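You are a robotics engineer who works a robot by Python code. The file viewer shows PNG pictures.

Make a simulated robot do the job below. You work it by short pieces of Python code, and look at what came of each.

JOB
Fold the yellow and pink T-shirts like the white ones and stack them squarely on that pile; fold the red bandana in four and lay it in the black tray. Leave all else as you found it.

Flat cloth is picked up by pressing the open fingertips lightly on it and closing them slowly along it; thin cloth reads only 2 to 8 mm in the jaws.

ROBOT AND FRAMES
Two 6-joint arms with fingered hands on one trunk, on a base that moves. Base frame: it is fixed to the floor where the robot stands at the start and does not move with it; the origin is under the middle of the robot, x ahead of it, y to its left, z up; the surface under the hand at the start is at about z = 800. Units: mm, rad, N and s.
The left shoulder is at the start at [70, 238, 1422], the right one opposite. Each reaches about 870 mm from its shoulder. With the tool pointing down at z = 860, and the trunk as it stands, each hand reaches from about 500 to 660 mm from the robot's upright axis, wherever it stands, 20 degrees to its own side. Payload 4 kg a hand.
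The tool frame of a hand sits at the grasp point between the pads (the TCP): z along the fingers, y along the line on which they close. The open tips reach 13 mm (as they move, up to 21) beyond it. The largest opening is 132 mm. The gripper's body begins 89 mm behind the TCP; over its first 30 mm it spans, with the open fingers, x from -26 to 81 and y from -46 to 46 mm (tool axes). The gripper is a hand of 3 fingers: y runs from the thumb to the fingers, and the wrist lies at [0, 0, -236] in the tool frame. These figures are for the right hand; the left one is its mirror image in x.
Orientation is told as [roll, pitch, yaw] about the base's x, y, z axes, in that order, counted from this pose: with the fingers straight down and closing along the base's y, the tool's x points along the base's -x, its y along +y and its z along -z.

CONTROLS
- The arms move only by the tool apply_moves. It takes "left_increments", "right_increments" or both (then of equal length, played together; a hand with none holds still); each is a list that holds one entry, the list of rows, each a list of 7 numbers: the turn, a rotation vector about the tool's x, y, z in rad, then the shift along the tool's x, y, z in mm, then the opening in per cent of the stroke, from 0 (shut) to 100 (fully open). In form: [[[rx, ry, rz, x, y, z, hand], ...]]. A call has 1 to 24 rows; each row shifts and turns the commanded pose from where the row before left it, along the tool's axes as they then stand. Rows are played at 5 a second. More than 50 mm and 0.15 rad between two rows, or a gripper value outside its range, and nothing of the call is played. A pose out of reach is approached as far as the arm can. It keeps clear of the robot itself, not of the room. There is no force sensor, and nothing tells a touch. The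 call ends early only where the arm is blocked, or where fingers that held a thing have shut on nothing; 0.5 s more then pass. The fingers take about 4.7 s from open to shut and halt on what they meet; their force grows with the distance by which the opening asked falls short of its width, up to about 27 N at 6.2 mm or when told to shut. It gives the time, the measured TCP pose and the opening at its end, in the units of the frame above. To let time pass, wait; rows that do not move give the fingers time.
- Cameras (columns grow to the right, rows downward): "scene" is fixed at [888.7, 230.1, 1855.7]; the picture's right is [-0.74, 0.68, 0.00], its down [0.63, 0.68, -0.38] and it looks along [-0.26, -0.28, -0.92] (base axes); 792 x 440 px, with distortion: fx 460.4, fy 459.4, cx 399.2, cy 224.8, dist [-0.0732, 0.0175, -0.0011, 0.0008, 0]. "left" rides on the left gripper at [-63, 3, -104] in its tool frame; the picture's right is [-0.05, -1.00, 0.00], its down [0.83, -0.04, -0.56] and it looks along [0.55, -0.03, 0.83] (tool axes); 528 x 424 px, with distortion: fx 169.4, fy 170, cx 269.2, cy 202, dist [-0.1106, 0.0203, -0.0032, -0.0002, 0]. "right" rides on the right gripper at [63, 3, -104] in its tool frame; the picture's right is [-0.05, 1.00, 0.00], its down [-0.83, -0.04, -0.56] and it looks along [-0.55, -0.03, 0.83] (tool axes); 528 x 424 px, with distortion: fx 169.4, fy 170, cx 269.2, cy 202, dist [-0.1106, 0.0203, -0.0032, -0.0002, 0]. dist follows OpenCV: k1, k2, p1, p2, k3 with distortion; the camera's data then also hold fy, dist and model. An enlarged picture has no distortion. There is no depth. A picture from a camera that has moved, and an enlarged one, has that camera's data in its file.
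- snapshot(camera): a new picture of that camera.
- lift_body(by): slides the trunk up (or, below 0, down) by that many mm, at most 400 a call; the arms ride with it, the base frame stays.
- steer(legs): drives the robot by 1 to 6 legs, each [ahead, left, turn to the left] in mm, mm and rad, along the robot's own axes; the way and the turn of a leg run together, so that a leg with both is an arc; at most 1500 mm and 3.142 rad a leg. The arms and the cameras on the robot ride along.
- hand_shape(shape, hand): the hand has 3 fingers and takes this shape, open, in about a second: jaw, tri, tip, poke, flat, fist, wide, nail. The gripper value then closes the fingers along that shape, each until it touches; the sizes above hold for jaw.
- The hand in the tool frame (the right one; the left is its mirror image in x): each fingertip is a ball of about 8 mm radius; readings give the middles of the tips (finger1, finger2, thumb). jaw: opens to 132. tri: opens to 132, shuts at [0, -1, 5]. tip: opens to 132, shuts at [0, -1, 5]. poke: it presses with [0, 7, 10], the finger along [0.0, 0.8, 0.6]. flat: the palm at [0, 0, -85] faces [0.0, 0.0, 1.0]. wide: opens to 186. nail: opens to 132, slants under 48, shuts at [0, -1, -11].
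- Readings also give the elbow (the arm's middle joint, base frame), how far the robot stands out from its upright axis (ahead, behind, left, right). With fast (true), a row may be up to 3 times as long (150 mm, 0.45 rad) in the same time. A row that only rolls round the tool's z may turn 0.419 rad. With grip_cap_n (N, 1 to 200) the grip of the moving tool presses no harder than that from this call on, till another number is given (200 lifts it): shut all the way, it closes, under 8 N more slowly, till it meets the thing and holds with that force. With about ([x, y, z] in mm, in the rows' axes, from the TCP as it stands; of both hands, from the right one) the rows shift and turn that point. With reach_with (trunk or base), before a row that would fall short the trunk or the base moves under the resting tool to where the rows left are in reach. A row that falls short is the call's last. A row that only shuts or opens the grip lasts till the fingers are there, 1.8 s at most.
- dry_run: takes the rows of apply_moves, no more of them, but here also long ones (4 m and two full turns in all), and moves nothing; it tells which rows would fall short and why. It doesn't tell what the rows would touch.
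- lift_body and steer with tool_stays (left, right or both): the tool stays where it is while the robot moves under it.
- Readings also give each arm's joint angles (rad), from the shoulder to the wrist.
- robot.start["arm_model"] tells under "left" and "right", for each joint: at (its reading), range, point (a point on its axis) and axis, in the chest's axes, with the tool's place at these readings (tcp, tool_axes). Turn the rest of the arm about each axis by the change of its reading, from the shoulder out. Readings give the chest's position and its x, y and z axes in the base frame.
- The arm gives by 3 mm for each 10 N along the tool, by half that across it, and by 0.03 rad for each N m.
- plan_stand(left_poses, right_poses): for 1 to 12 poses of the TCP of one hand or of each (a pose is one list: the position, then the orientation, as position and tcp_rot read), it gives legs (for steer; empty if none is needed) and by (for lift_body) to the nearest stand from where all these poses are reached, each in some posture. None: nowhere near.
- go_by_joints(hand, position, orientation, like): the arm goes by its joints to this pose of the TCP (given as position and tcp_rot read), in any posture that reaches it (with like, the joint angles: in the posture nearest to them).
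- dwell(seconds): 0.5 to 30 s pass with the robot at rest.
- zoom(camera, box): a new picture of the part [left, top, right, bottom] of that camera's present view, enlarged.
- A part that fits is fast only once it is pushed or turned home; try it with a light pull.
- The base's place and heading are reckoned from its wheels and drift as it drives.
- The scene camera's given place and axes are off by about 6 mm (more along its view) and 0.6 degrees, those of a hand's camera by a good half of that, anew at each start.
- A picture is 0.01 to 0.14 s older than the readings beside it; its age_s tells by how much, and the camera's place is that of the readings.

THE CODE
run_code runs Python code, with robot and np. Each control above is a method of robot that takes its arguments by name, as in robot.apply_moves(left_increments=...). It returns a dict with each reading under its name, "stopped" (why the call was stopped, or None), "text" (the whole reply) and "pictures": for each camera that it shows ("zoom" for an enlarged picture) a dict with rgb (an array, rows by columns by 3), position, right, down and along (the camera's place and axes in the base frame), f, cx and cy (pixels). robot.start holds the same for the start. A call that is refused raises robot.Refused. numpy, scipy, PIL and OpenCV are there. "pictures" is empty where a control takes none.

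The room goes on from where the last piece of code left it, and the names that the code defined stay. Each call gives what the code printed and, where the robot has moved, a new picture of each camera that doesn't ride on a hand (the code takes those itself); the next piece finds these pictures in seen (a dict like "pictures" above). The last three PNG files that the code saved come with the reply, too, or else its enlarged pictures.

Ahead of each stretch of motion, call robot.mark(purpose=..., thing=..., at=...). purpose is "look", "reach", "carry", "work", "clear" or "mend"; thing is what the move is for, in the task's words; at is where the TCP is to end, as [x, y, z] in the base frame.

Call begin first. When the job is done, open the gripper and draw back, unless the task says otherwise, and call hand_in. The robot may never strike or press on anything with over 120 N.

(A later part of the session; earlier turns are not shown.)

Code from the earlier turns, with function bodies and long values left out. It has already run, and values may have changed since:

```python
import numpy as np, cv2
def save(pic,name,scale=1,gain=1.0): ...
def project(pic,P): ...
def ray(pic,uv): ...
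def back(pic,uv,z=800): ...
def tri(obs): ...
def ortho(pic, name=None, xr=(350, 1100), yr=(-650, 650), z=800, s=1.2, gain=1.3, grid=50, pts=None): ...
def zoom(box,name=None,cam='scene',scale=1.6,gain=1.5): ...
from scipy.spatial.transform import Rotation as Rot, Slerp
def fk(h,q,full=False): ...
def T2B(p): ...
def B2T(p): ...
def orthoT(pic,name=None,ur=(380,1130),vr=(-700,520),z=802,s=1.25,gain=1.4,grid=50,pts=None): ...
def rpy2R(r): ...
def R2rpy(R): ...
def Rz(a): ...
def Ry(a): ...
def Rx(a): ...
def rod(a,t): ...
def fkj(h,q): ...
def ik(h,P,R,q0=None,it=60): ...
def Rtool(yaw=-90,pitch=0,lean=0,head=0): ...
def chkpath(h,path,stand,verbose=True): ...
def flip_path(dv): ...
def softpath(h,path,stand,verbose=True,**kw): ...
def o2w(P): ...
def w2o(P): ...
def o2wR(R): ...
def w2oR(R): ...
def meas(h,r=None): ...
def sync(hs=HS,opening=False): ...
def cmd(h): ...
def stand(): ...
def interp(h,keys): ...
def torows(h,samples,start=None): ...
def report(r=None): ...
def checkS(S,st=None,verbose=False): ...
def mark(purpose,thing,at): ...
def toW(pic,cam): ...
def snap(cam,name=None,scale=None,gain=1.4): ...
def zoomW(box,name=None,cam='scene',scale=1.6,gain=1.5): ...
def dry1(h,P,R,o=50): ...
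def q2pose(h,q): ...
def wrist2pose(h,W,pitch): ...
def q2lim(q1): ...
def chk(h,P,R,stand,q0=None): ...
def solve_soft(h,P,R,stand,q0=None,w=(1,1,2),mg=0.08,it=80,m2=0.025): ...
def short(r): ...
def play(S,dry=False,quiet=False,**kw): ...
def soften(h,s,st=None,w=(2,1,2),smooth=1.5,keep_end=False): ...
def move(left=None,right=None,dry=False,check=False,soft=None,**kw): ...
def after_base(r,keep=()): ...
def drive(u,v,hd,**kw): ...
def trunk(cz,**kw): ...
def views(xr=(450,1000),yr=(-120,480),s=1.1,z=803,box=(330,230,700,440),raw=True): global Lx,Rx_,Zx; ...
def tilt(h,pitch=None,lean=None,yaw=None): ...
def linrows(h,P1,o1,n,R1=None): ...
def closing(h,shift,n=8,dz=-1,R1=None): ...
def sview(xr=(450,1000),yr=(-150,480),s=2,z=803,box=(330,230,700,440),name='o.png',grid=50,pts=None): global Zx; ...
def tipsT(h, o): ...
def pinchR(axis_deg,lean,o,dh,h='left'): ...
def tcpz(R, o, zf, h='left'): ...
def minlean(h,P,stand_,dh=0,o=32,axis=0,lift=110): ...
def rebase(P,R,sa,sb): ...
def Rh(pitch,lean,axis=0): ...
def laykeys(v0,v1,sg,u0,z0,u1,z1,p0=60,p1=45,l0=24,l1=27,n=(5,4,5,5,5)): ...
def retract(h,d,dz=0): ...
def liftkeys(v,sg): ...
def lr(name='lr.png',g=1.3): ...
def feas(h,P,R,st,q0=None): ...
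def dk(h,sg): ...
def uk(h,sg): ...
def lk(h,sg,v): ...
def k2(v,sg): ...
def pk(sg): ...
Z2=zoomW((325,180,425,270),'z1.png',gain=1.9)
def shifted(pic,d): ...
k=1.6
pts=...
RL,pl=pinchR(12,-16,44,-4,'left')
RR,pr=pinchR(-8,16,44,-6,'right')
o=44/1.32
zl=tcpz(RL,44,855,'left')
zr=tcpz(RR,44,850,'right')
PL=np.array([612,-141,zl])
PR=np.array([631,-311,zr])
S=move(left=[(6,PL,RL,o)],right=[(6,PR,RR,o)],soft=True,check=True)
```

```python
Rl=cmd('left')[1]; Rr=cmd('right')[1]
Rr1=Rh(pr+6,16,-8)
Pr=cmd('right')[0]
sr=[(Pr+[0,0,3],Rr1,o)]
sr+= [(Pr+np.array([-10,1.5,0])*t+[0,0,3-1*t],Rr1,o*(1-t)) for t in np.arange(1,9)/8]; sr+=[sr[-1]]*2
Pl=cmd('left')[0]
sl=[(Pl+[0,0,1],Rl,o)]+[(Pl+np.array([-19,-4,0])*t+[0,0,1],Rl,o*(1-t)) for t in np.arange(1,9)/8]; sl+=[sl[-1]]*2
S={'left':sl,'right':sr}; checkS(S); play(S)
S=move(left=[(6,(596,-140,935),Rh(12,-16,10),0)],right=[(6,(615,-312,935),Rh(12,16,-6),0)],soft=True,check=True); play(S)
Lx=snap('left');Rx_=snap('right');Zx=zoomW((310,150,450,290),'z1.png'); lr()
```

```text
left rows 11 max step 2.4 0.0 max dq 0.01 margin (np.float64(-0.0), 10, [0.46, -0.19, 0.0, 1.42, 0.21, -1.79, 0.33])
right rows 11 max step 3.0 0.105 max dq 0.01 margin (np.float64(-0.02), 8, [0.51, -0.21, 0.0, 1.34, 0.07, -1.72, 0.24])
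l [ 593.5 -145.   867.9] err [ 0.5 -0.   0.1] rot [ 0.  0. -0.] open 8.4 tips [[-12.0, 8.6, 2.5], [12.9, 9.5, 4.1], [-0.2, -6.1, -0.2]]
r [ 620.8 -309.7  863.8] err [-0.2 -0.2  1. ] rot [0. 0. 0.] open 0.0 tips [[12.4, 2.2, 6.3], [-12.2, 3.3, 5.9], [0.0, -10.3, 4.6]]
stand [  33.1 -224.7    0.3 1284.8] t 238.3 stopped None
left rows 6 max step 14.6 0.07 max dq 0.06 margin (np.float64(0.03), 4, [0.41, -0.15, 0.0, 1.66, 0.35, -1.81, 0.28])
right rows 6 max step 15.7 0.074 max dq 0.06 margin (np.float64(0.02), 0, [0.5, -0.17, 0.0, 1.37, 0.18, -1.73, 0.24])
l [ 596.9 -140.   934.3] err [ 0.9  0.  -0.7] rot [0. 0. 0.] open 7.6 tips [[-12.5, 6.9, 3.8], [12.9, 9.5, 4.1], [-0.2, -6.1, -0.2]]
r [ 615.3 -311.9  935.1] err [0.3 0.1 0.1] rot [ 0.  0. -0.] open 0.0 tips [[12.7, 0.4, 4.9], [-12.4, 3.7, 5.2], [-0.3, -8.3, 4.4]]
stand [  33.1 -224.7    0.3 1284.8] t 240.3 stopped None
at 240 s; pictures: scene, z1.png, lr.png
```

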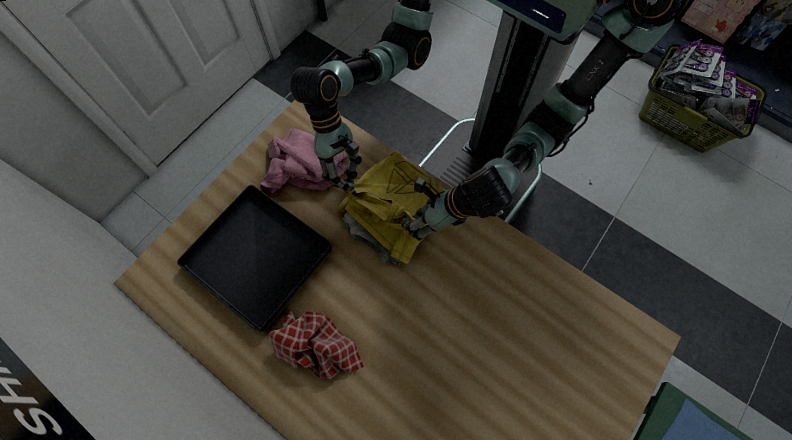

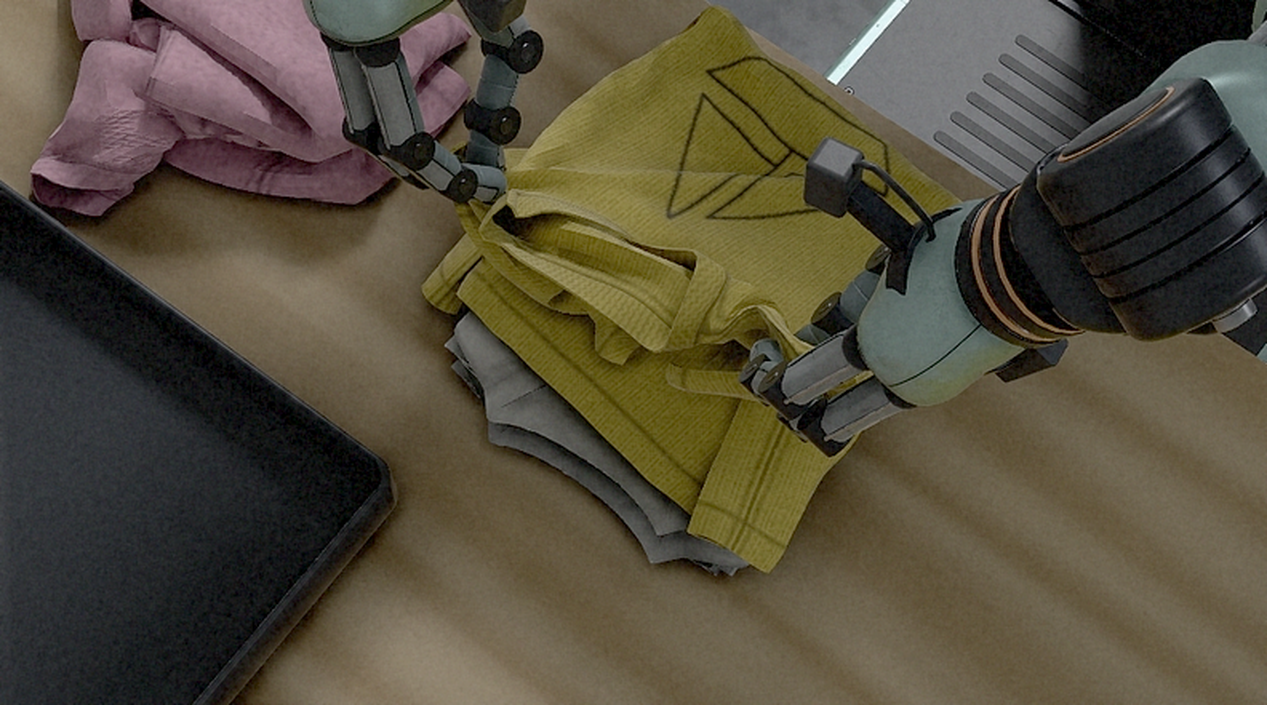

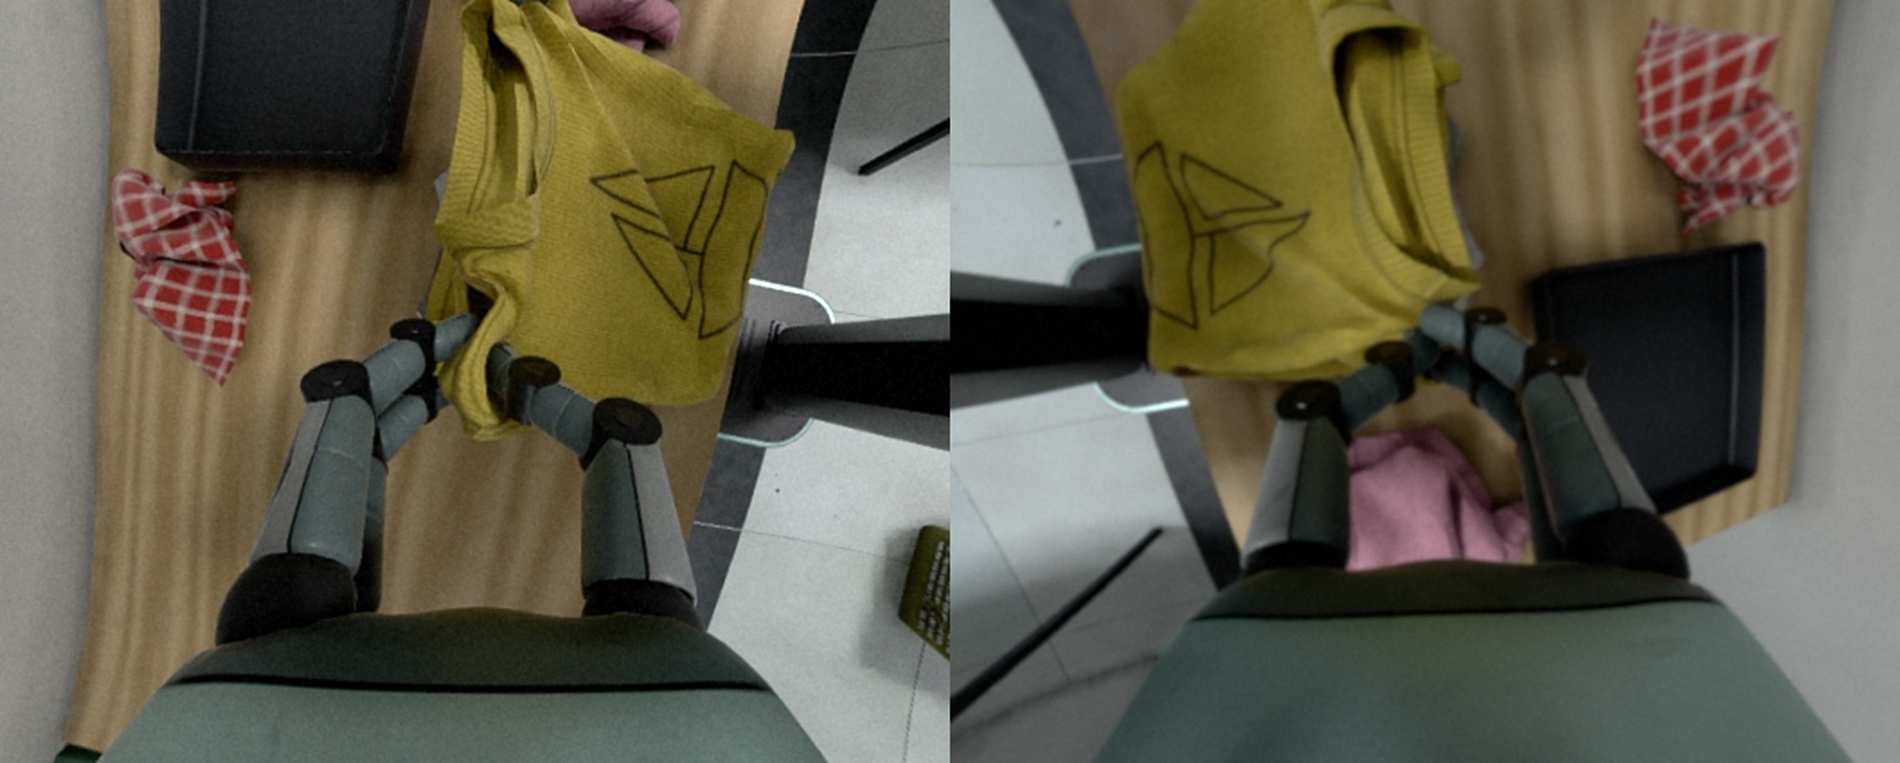

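```python
mark('mend','yellow T-shirt',(700,-126,1335))
S=move(left=[(5,(635,-134,1030),Rh(20,-18,4),0),(6,(700,-128,1140),Rh(35,-18,0),0)],right=[(5,(645,-318,1030),Rh(20,18,-2),0),(6,(700,-322,1140),Rh(35,18,0),0)],soft=True,check=True)
play(S)
trunk(1480)
Lx=snap('left');Rx_=snap('right');Zx=zoomW((230,120,480,330),'z1.png'); lr()
```

```text
left rows 11 max step 26.0 0.057 max dq 0.05 margin (np.float64(0.02), 3, [0.55, -0.18, 0.0, 1.72, 0.26, -1.9, 0.21])
right rows 11 max step 25.0 0.052 max dq 0.04 margin (np.float64(0.03), 5, [0.65, -0.2, 0.0, 1.69, 0.15, -1.92, 0.14])
l [ 700.9 -127.6 1139.8] err [ 0.9  0.4 -0.2] rot [-0. -0. -0.] open 7.3 tips [[-12.1, 7.7, 3.6], [12.9, 9.5, 4.1], [-0.2, -4.9, -0.2]]
r [ 700.1 -322.3 1140.3] err [ 0.1 -0.3  0.3] rot [-0. -0.  0.] open 0.0 tips [[12.5, -3.4, 3.7], [-12.4, 3.7, 5.2], [-0.3, -8.3, 4.4]]
stand [  33.1 -224.7    0.3 1284.8] t 243.7 stopped None
l [ 701.4 -128.2 1334.3] err [0. 0. 0.] rot [0. 0. 0.] open 7.3 tips [[-12.1, 7.7, 3.6], [12.9, 9.5, 4.1], [-0.2, -4.9, -0.2]]
r [ 700.8 -322.1 1334.4] err [0. 0. 0.] rot [0. 0. 0.] open 0.0 tips [[12.5, -3.4, 3.7], [-12.4, 3.7, 5.2], [-0.3, -8.3, 4.4]]
stand [  33.1 -224.7    0.3 1480.6] t 246.7 stopped None
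at 247 s; pictures: scene, z1.png, lr.png
```

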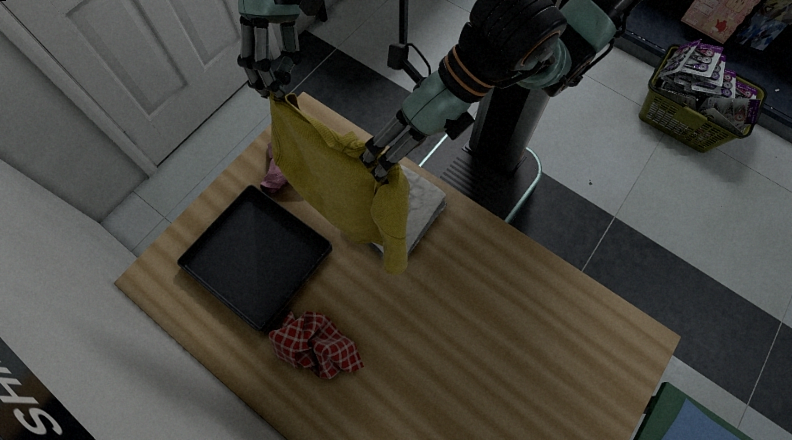

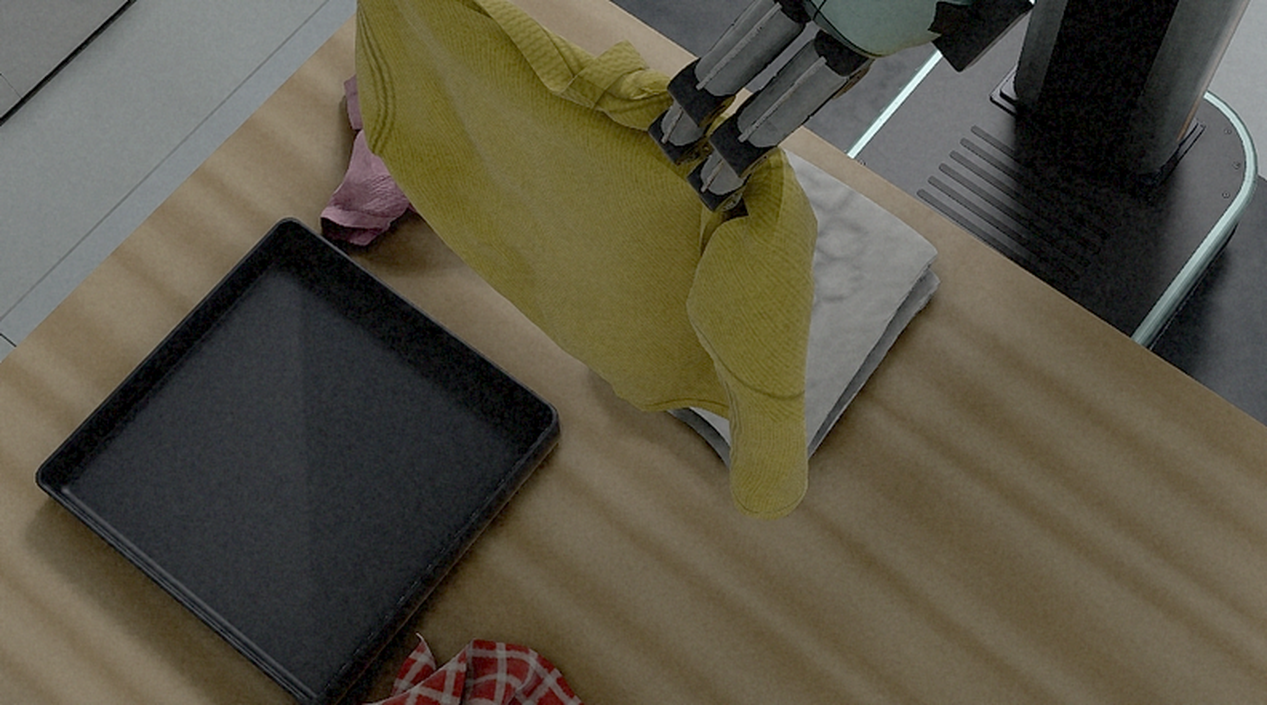

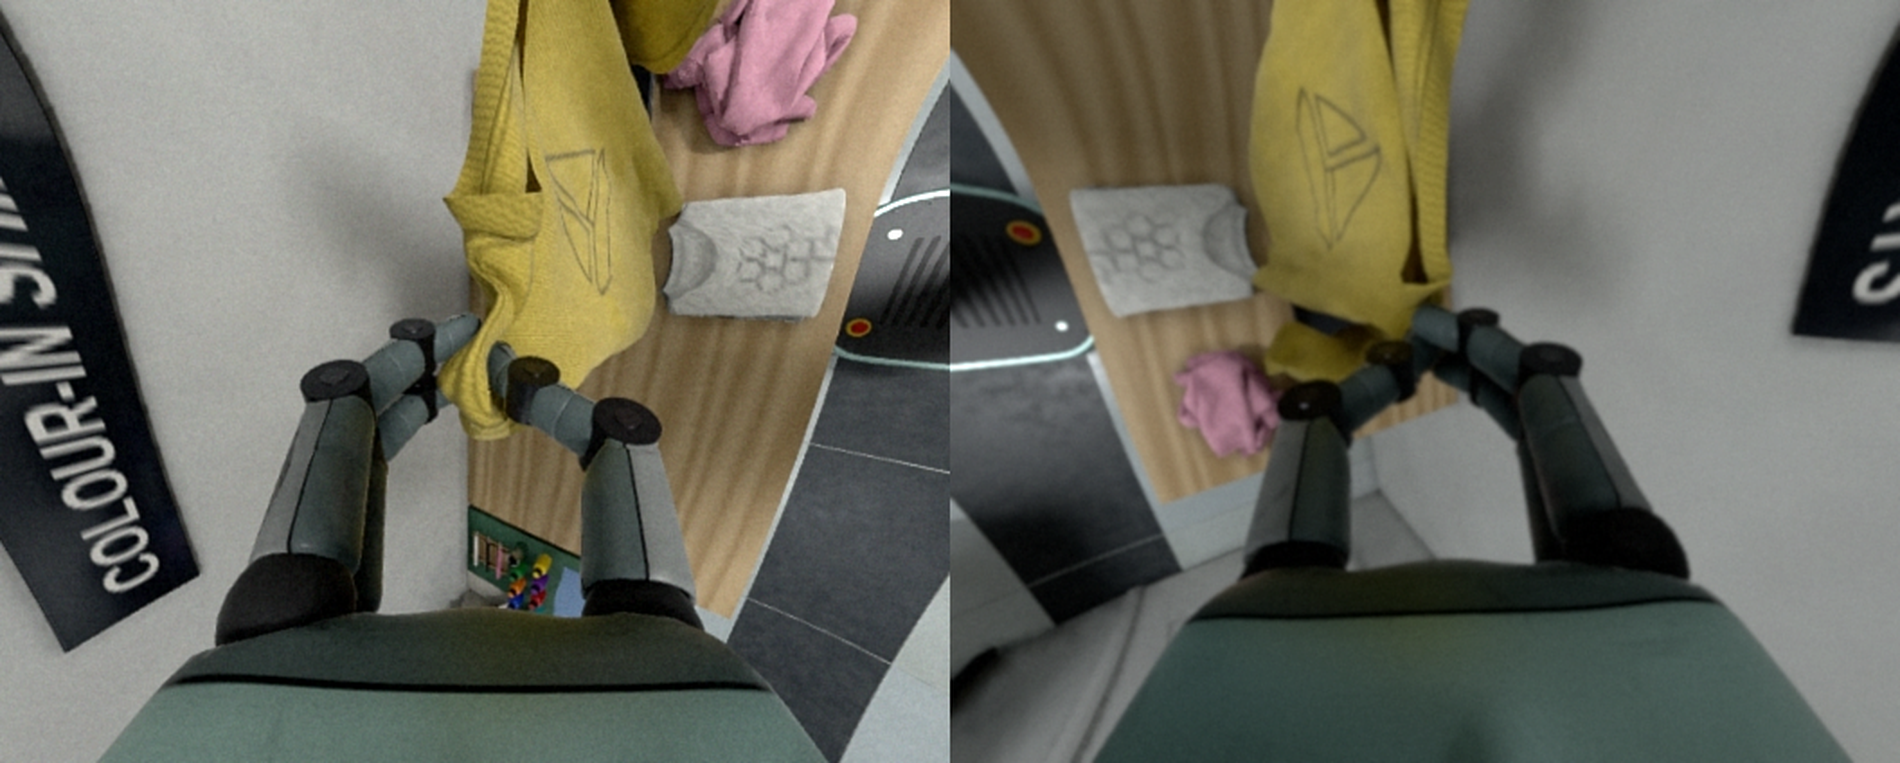

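```python
mark('mend','yellow T-shirt',(730,240,1334))
drive(62,130,0)
Lx=snap('left');Rx_=snap('right');Zx=zoomW((370,240,720,440),'z1.png',gain=1.9); lr()
```

```text
l [ 733.8  238.6 1334.7] err [0. 0. 0.] rot [0. 0. 0.] open 7.3 tips [[-12.1, 7.7, 3.6], [12.9, 9.5, 4.1], [-0.2, -4.9, -0.2]]
r [ 732.5   44.5 1335.2] err [0. 0. 0.] rot [0. 0. 0.] open 0.0 tips [[12.5, -3.4, 3.7], [-12.4, 3.7, 5.2], [-0.3, -8.3, 4.4]]
stand [  66.4  140.1    0.5 1480.6] t 250.2 stopped None
at 251 s; pictures: scene, z1.png, lr.png
```

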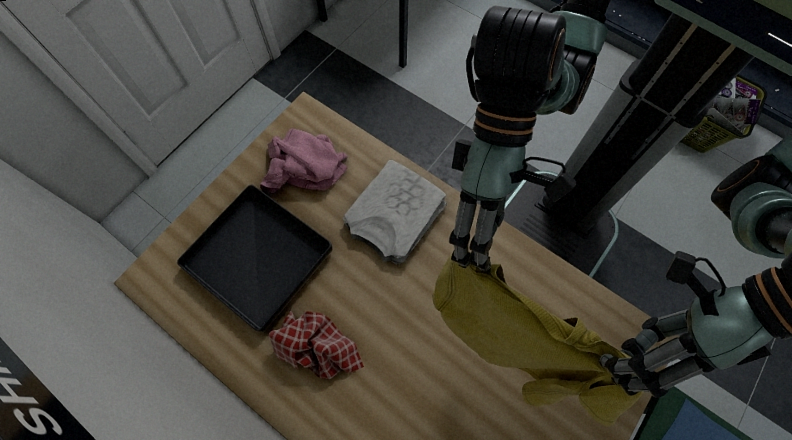

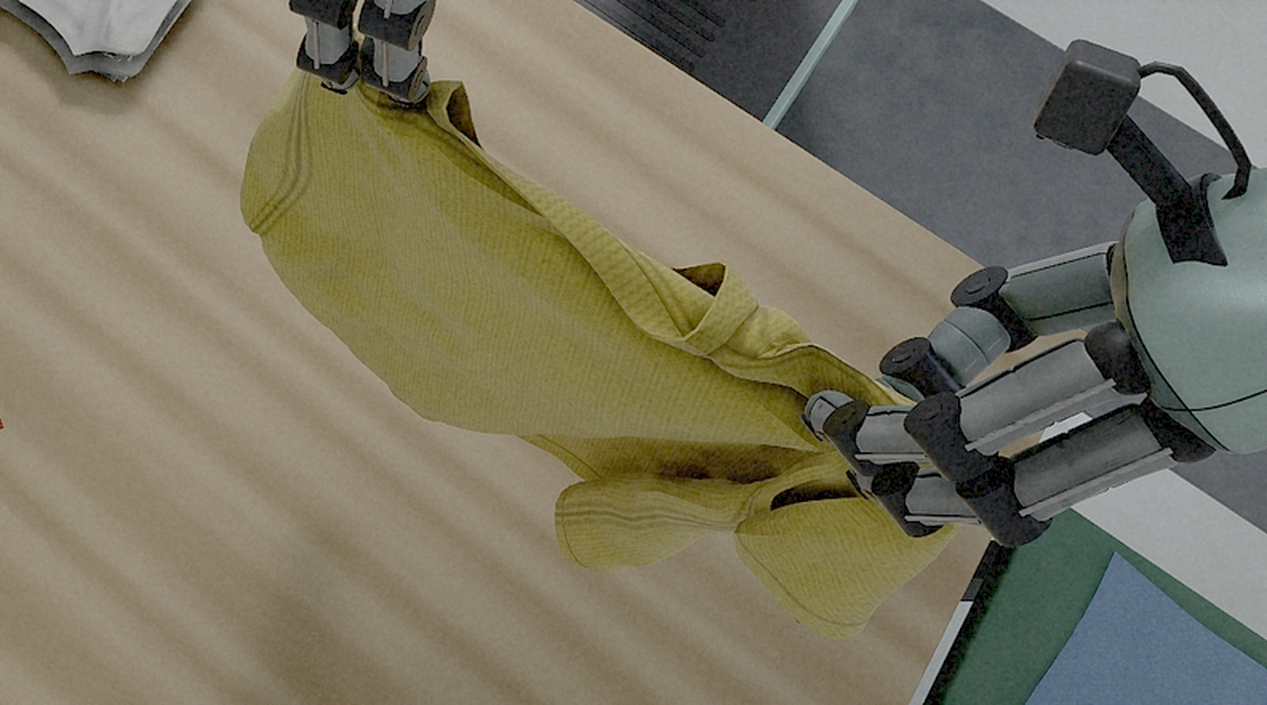

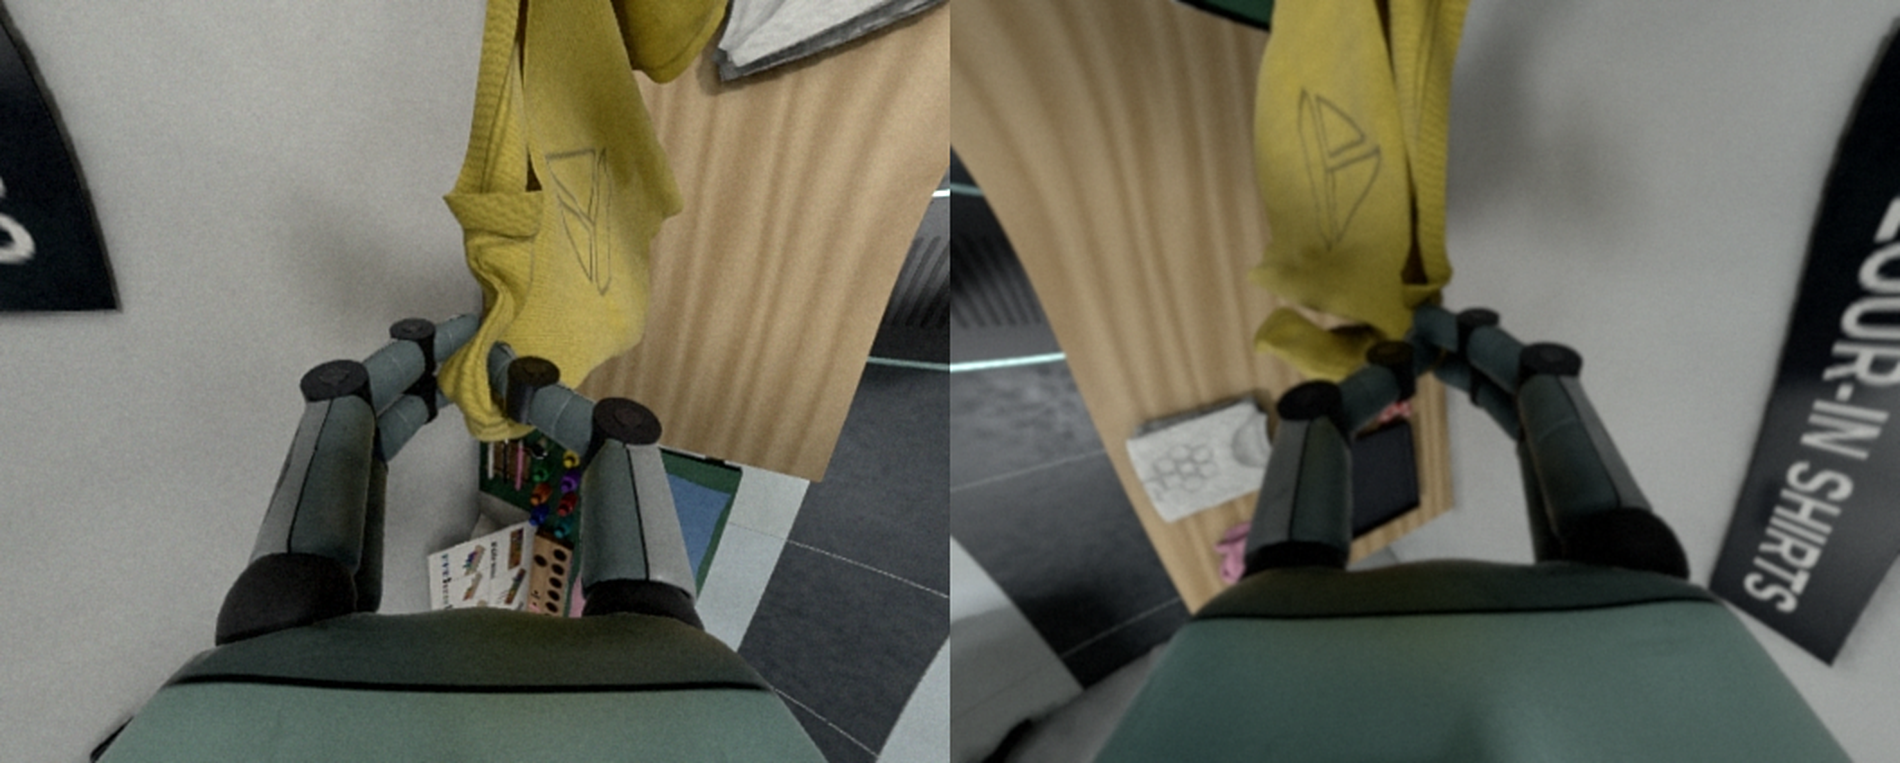

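```python
path=[(6,880,1290,52,140,0),(3,898,1232,55,136,10),(3,845,1190,52,136,20),(5,730,1085,45,142,30),(5,612,972,40,158,30),(4,522,882,38,178,20),(4,468,828,35,188,5)]
kl=[(n,(u,vc+97,z),Rh(p,-17,0),0) for n,u,z,p,vc,y in path]
kr=[(n,(u,vc-97,z),Rh(p,17,y),0) for n,u,z,p,vc,y in path]
mark('mend','yellow T-shirt',(468,285,828))
S=move(left=kl,right=kr,soft=True,check=True)
for h in S:
    P,R,o=S[h][-1]; print(h,P,R[:,2])
play(S)
views(xr=(400,960),yr=(-130,450),s=1.25,z=805,box=(400,200,680,440))
```

```text
left rows 30 max step 34.7 0.062 max dq 0.15 margin (np.float64(0.02), 16, [0.32, -0.14, 0.0, 1.49, 0.32, -1.08, -0.22])
right rows 30 max step 34.7 0.07 max dq 0.15 margin (np.float64(0.02), 28, [-0.22, -0.14, 0.0, 1.34, 0.73, -0.75, -0.79])
left [468. 285. 828.] [ 0.55 -0.29 -0.78]
right [468.  91. 828.] [ 0.45  0.56 -0.7 ]
l [468.6 284.1 827.7] err [ 0.6 -0.9 -0.3] rot [-0. -0. -0.] open 7.0 tips [[-12.1, 7.7, 3.6], [12.9, 9.5, 4.1], [-0.2, -4.9, -0.2]]
r [466.9  90.5 828.2] err [-1.1 -0.5  0.2] rot [ 0.  0. -0.] open 0.0 tips [[12.5, -4.2, 2.8], [-12.0, 2.0, 4.1], [-0.3, -7.4, 4.0]]
stand [  66.4  140.2    0.5 1480.7] t 258.7 stopped None
at 259 s; pictures: scene, l.png, z1.png, o.png
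```

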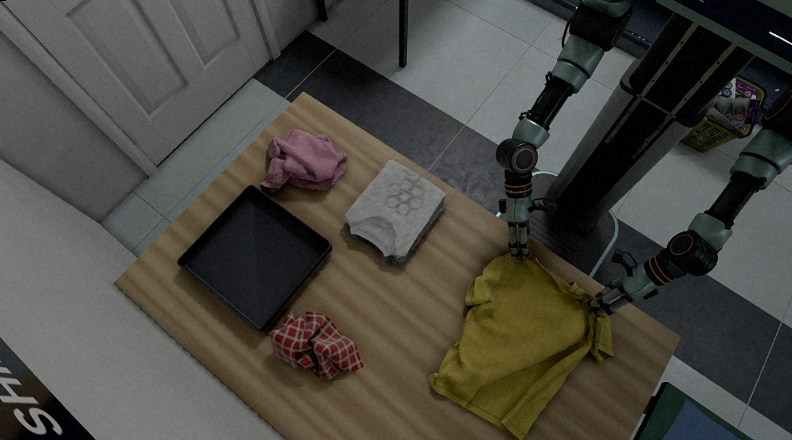

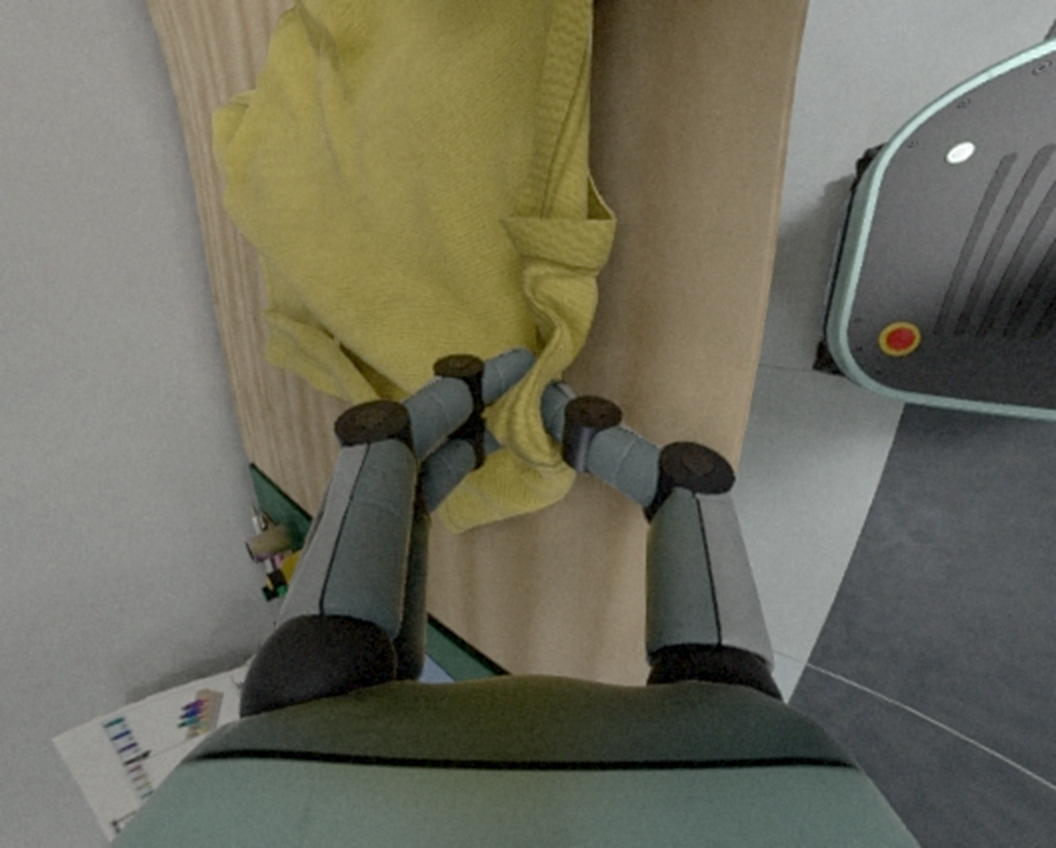

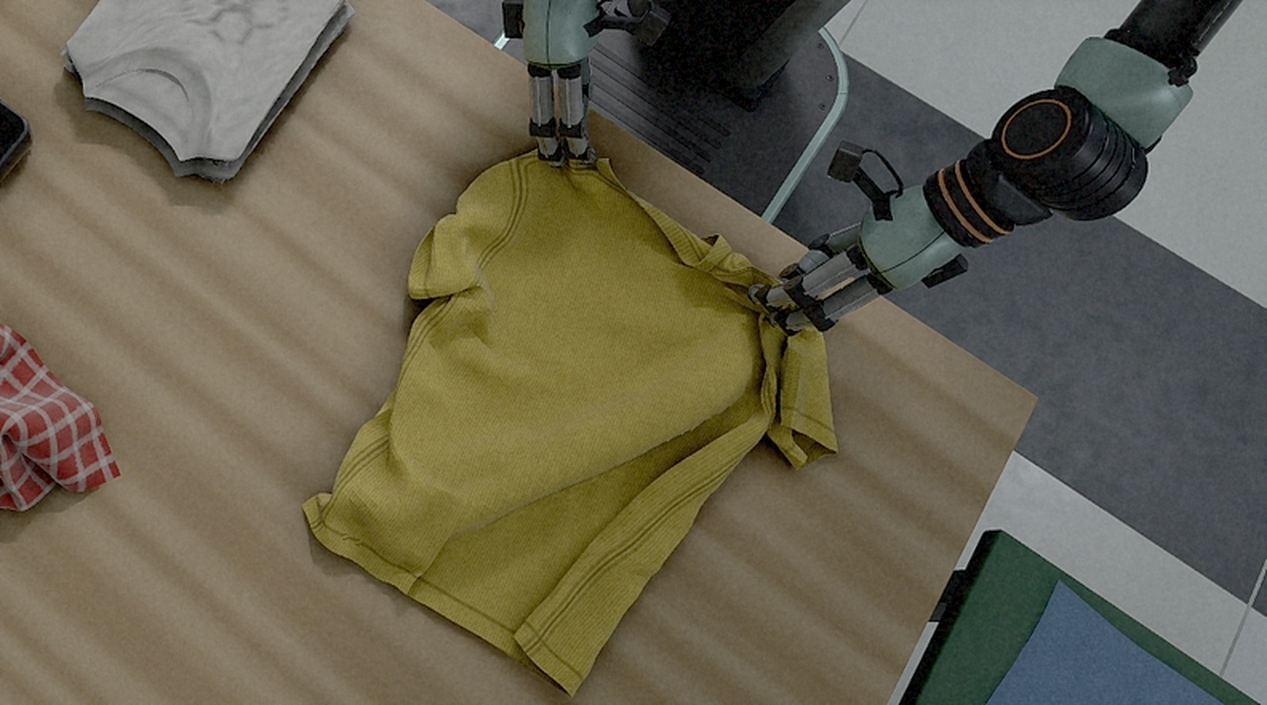

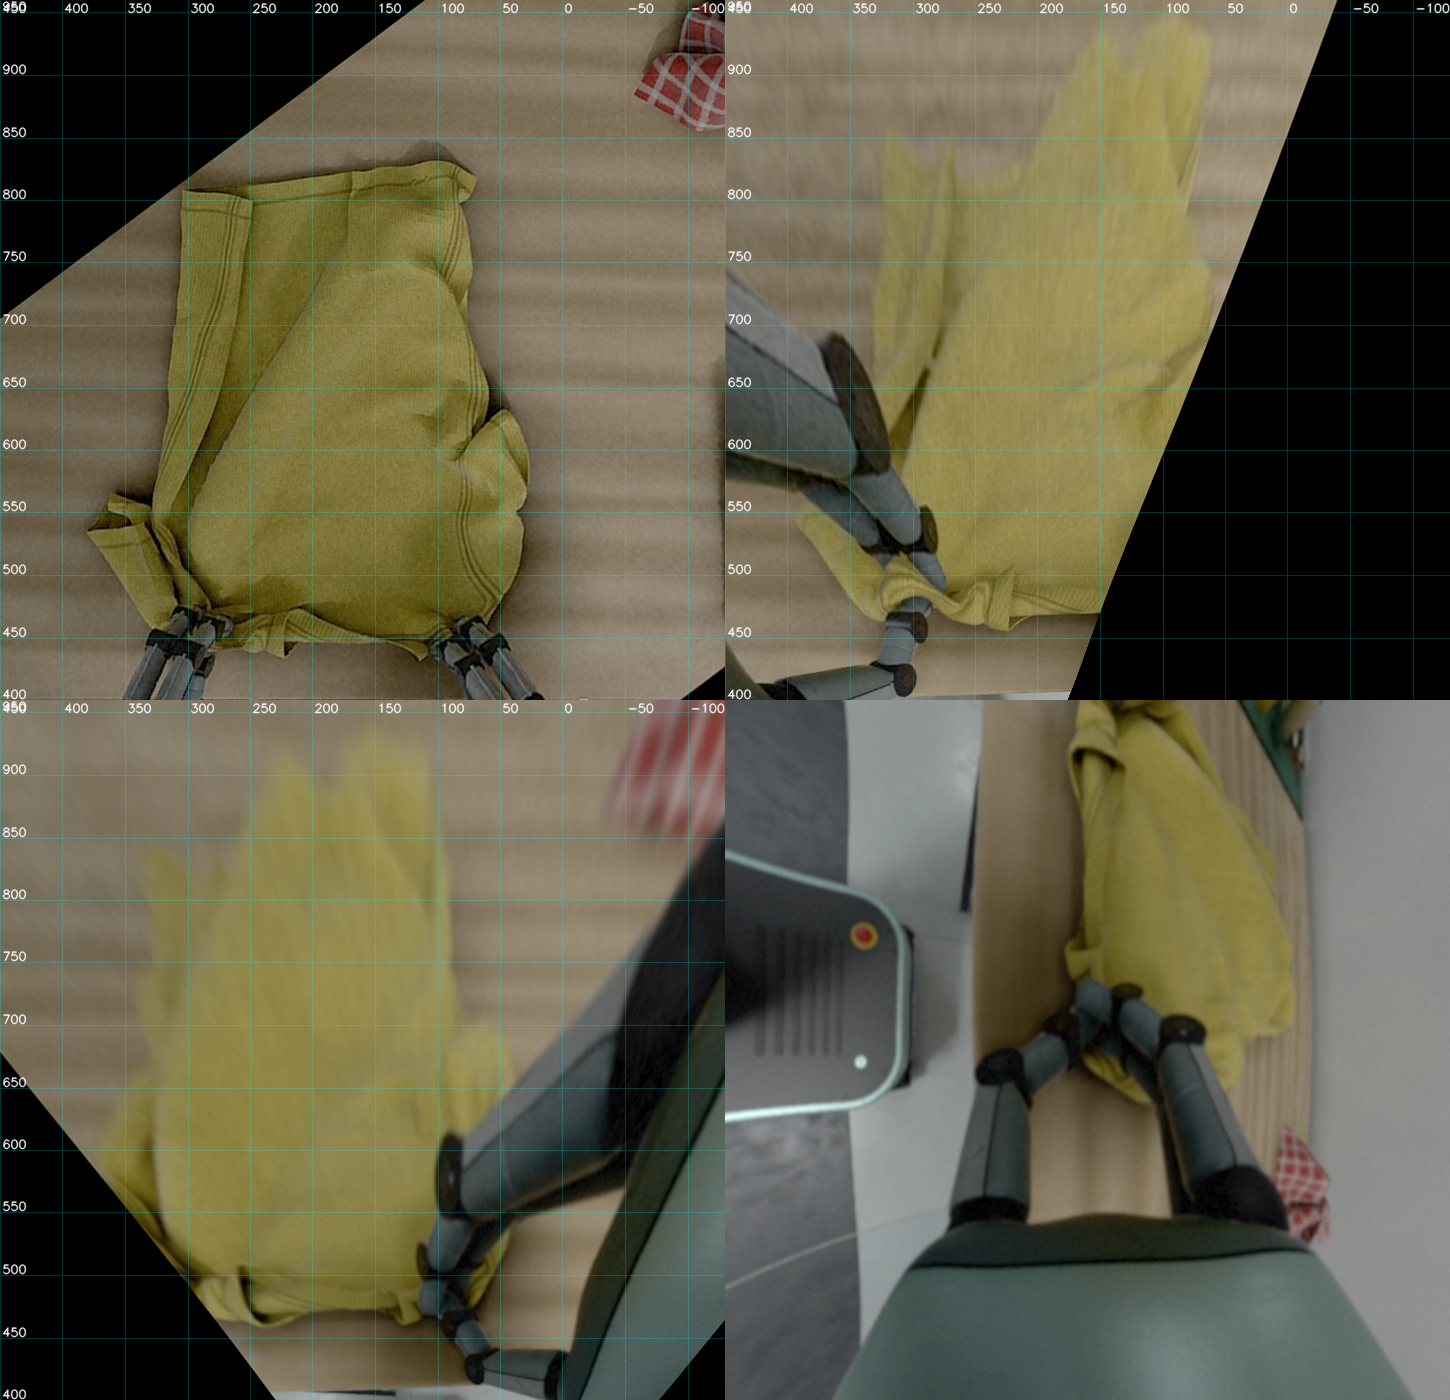

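```python
RL,pl=pinchR(48,-33,34,0,'left'); RR,pr=pinchR(-48,33,34,0,'right'); print(pl,pr)
o=34/1.32
mark('mend','yellow T-shirt',(790,272,915))
S=move(left=[(4,(464,286,834),None,24),(4,(470,290,890),Rh(28,-20,8),o),(8,(655,232,995),RL,o)],
       right=[(4,(464,89,834),None,24),(4,(470,80,890),Rh(28,26,-4),o),(8,(660,48,995),RR,o)],soft=True,check=True)
play(S)
trunk(1402)
drive(205,180,0.3)
views(xr=(420,920),yr=(-30,430),s=1.55,z=812,box=(400,230,660,440))
```

```text
8.705367177810258 8.705367177810245
left rows 16 max step 36.6 0.122 max dq 0.13 margin (np.float64(0.03), 14, [0.11, -0.13, 0.0, 1.54, 0.35, -1.08, 0.6])
right rows 16 max step 36.3 0.128 max dq 0.18 margin (np.float64(0.02), 7, [-0.3, -0.14, 0.0, 1.61, 0.6, -0.94, -0.42])
l [655.5 231.8 994.8] err [ 0.5 -0.2 -0.2] rot [ 0. -0. -0.] open 33.5 tips [[-11.6, 25.4, 4.7], [12.2, 25.2, 5.9], [-0.1, -25.9, 4.1]]
r [659.9  47.2 994.6] err [-0.1 -0.8 -0.4] rot [ 0.    0.01 -0.  ] open 33.2 tips [[11.4, 25.4, 5.2], [-12.9, 24.8, 5.1], [0.3, -26.0, 4.1]]
stand [  66.4  140.2    0.5 1480.6] t 262.5 stopped None
l [655.1 230.9 917. ] err [0. 0. 0.] rot [0. 0. 0.] open 33.5 tips [[-11.6, 25.4, 4.7], [12.2, 25.2, 5.9], [-0.1, -25.9, 4.1]]
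r [659.4  47.4 916.9] err [0. 0. 0.] rot [0. 0. 0.] open 33.2 tips [[11.4, 25.4, 5.2], [-12.9, 24.8, 5.1], [0.3, -26.0, 4.1]]
stand [  66.4  140.2    0.5 1401.9] t 264.0 stopped None
l [793.6 272.3 916.6] err [0. 0. 0.] rot [0. 0. 0.] open 33.5 tips [[-11.6, 25.4, 4.7], [12.2, 25.2, 5.9], [-0.1, -25.9, 4.1]]
r [798.   87.7 916.5] err [0. 0. 0.] rot [0. 0. 0.] open 33.2 tips [[11.4, 25.4, 5.2], [-12.9, 24.8, 5.1], [0.3, -26.0, 4.1]]
stand [ 209.2  183.4    0.3 1401.9] t 266.0 stopped None
at 266 s; pictures: scene, l.png, z1.png, o.png
```

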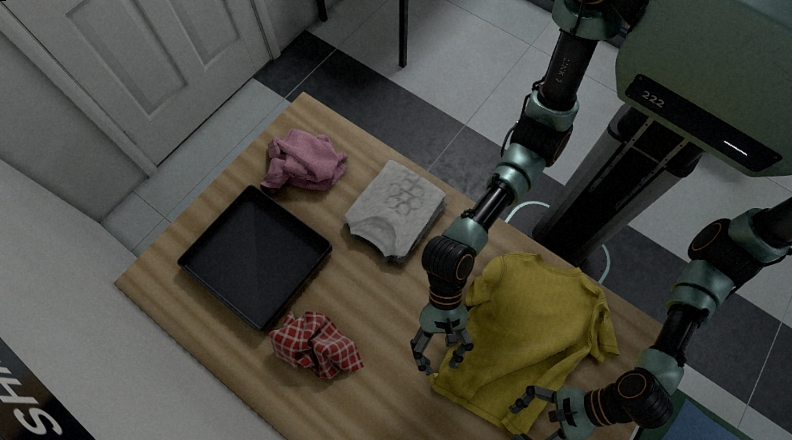

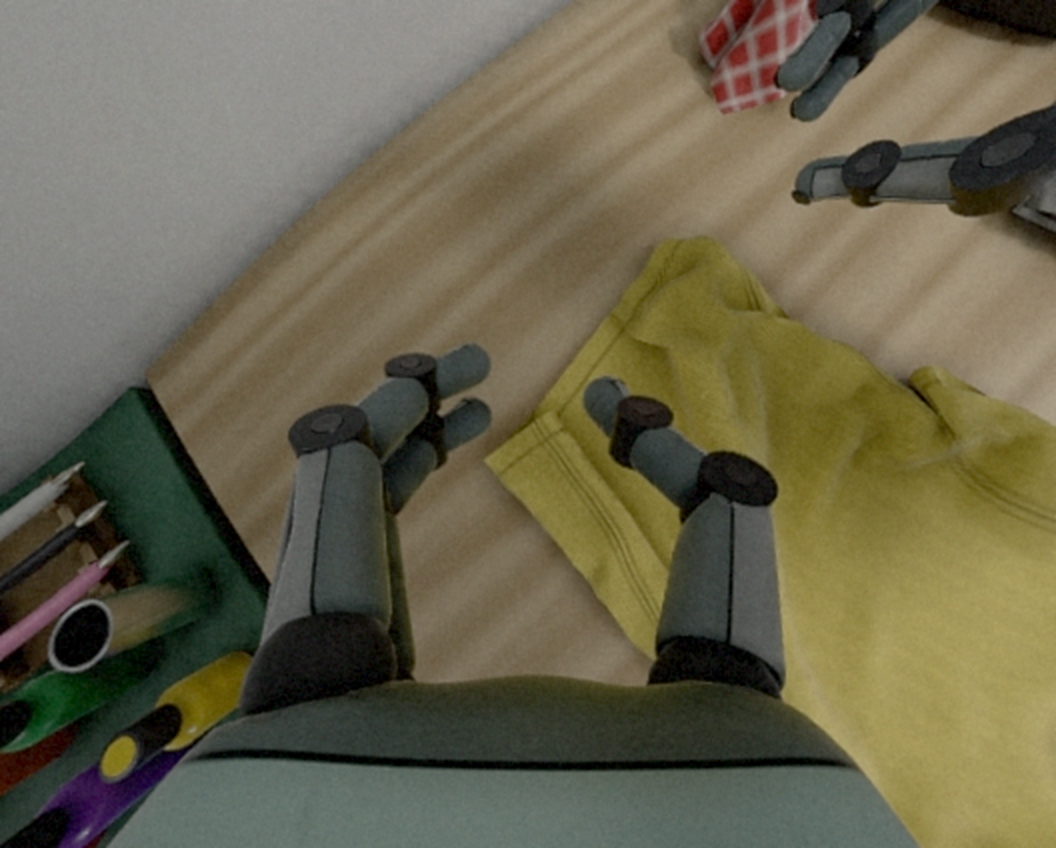

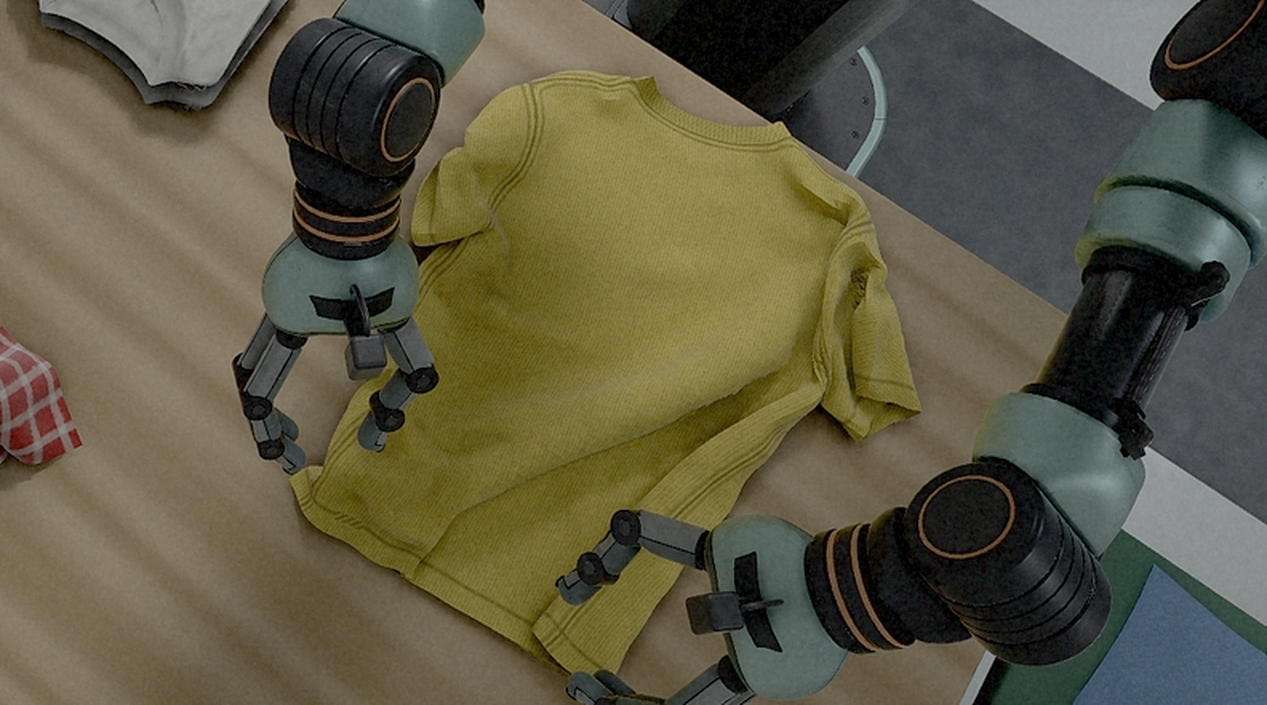

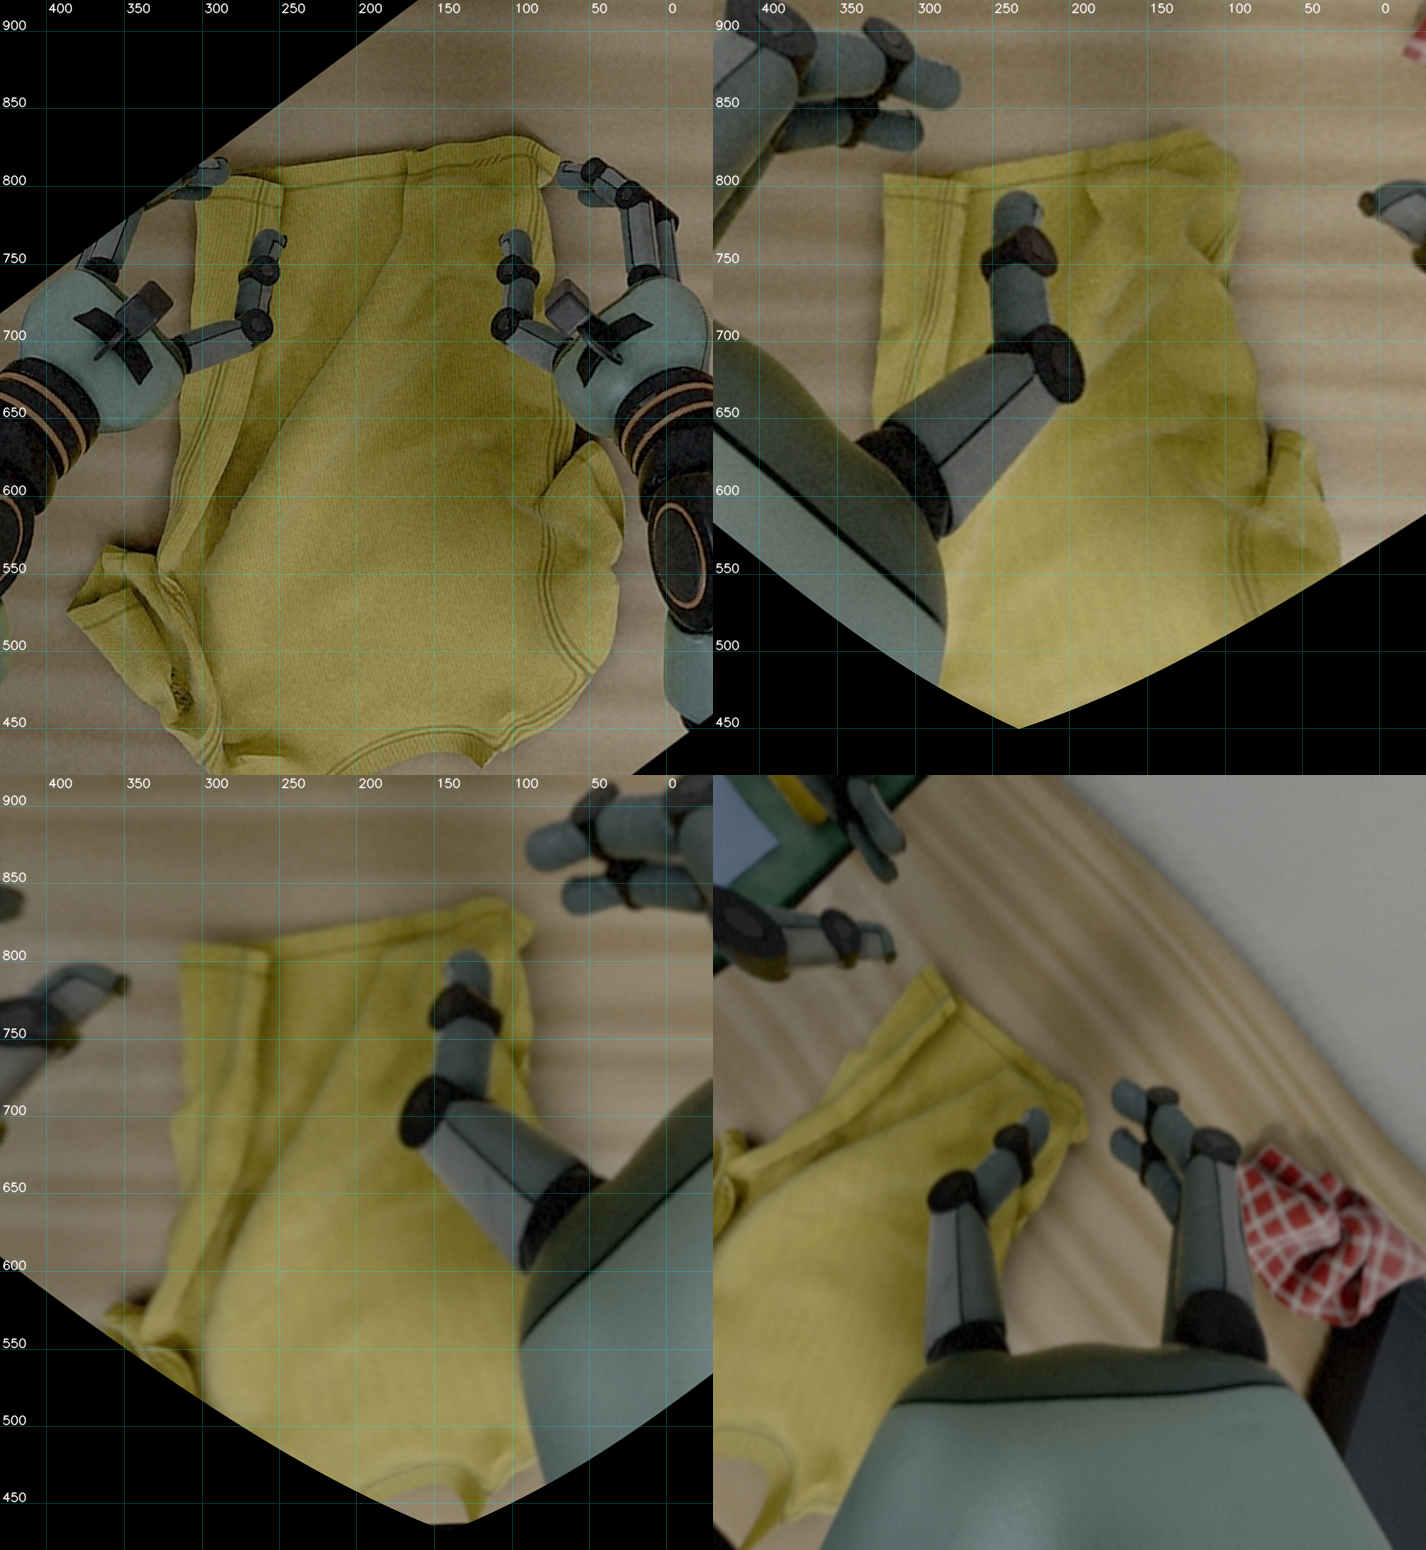

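```python
Z2=zoomW((445,345,505,405),'z1.png',gain=1.9)
zl=zoomW((290,100,420,210),'zl.png','left'); zr=zoomW((170,160,300,280),'zr.png','right')
```

```text
at 266 s; pictures: z1.png, zl.png, zr.png
```

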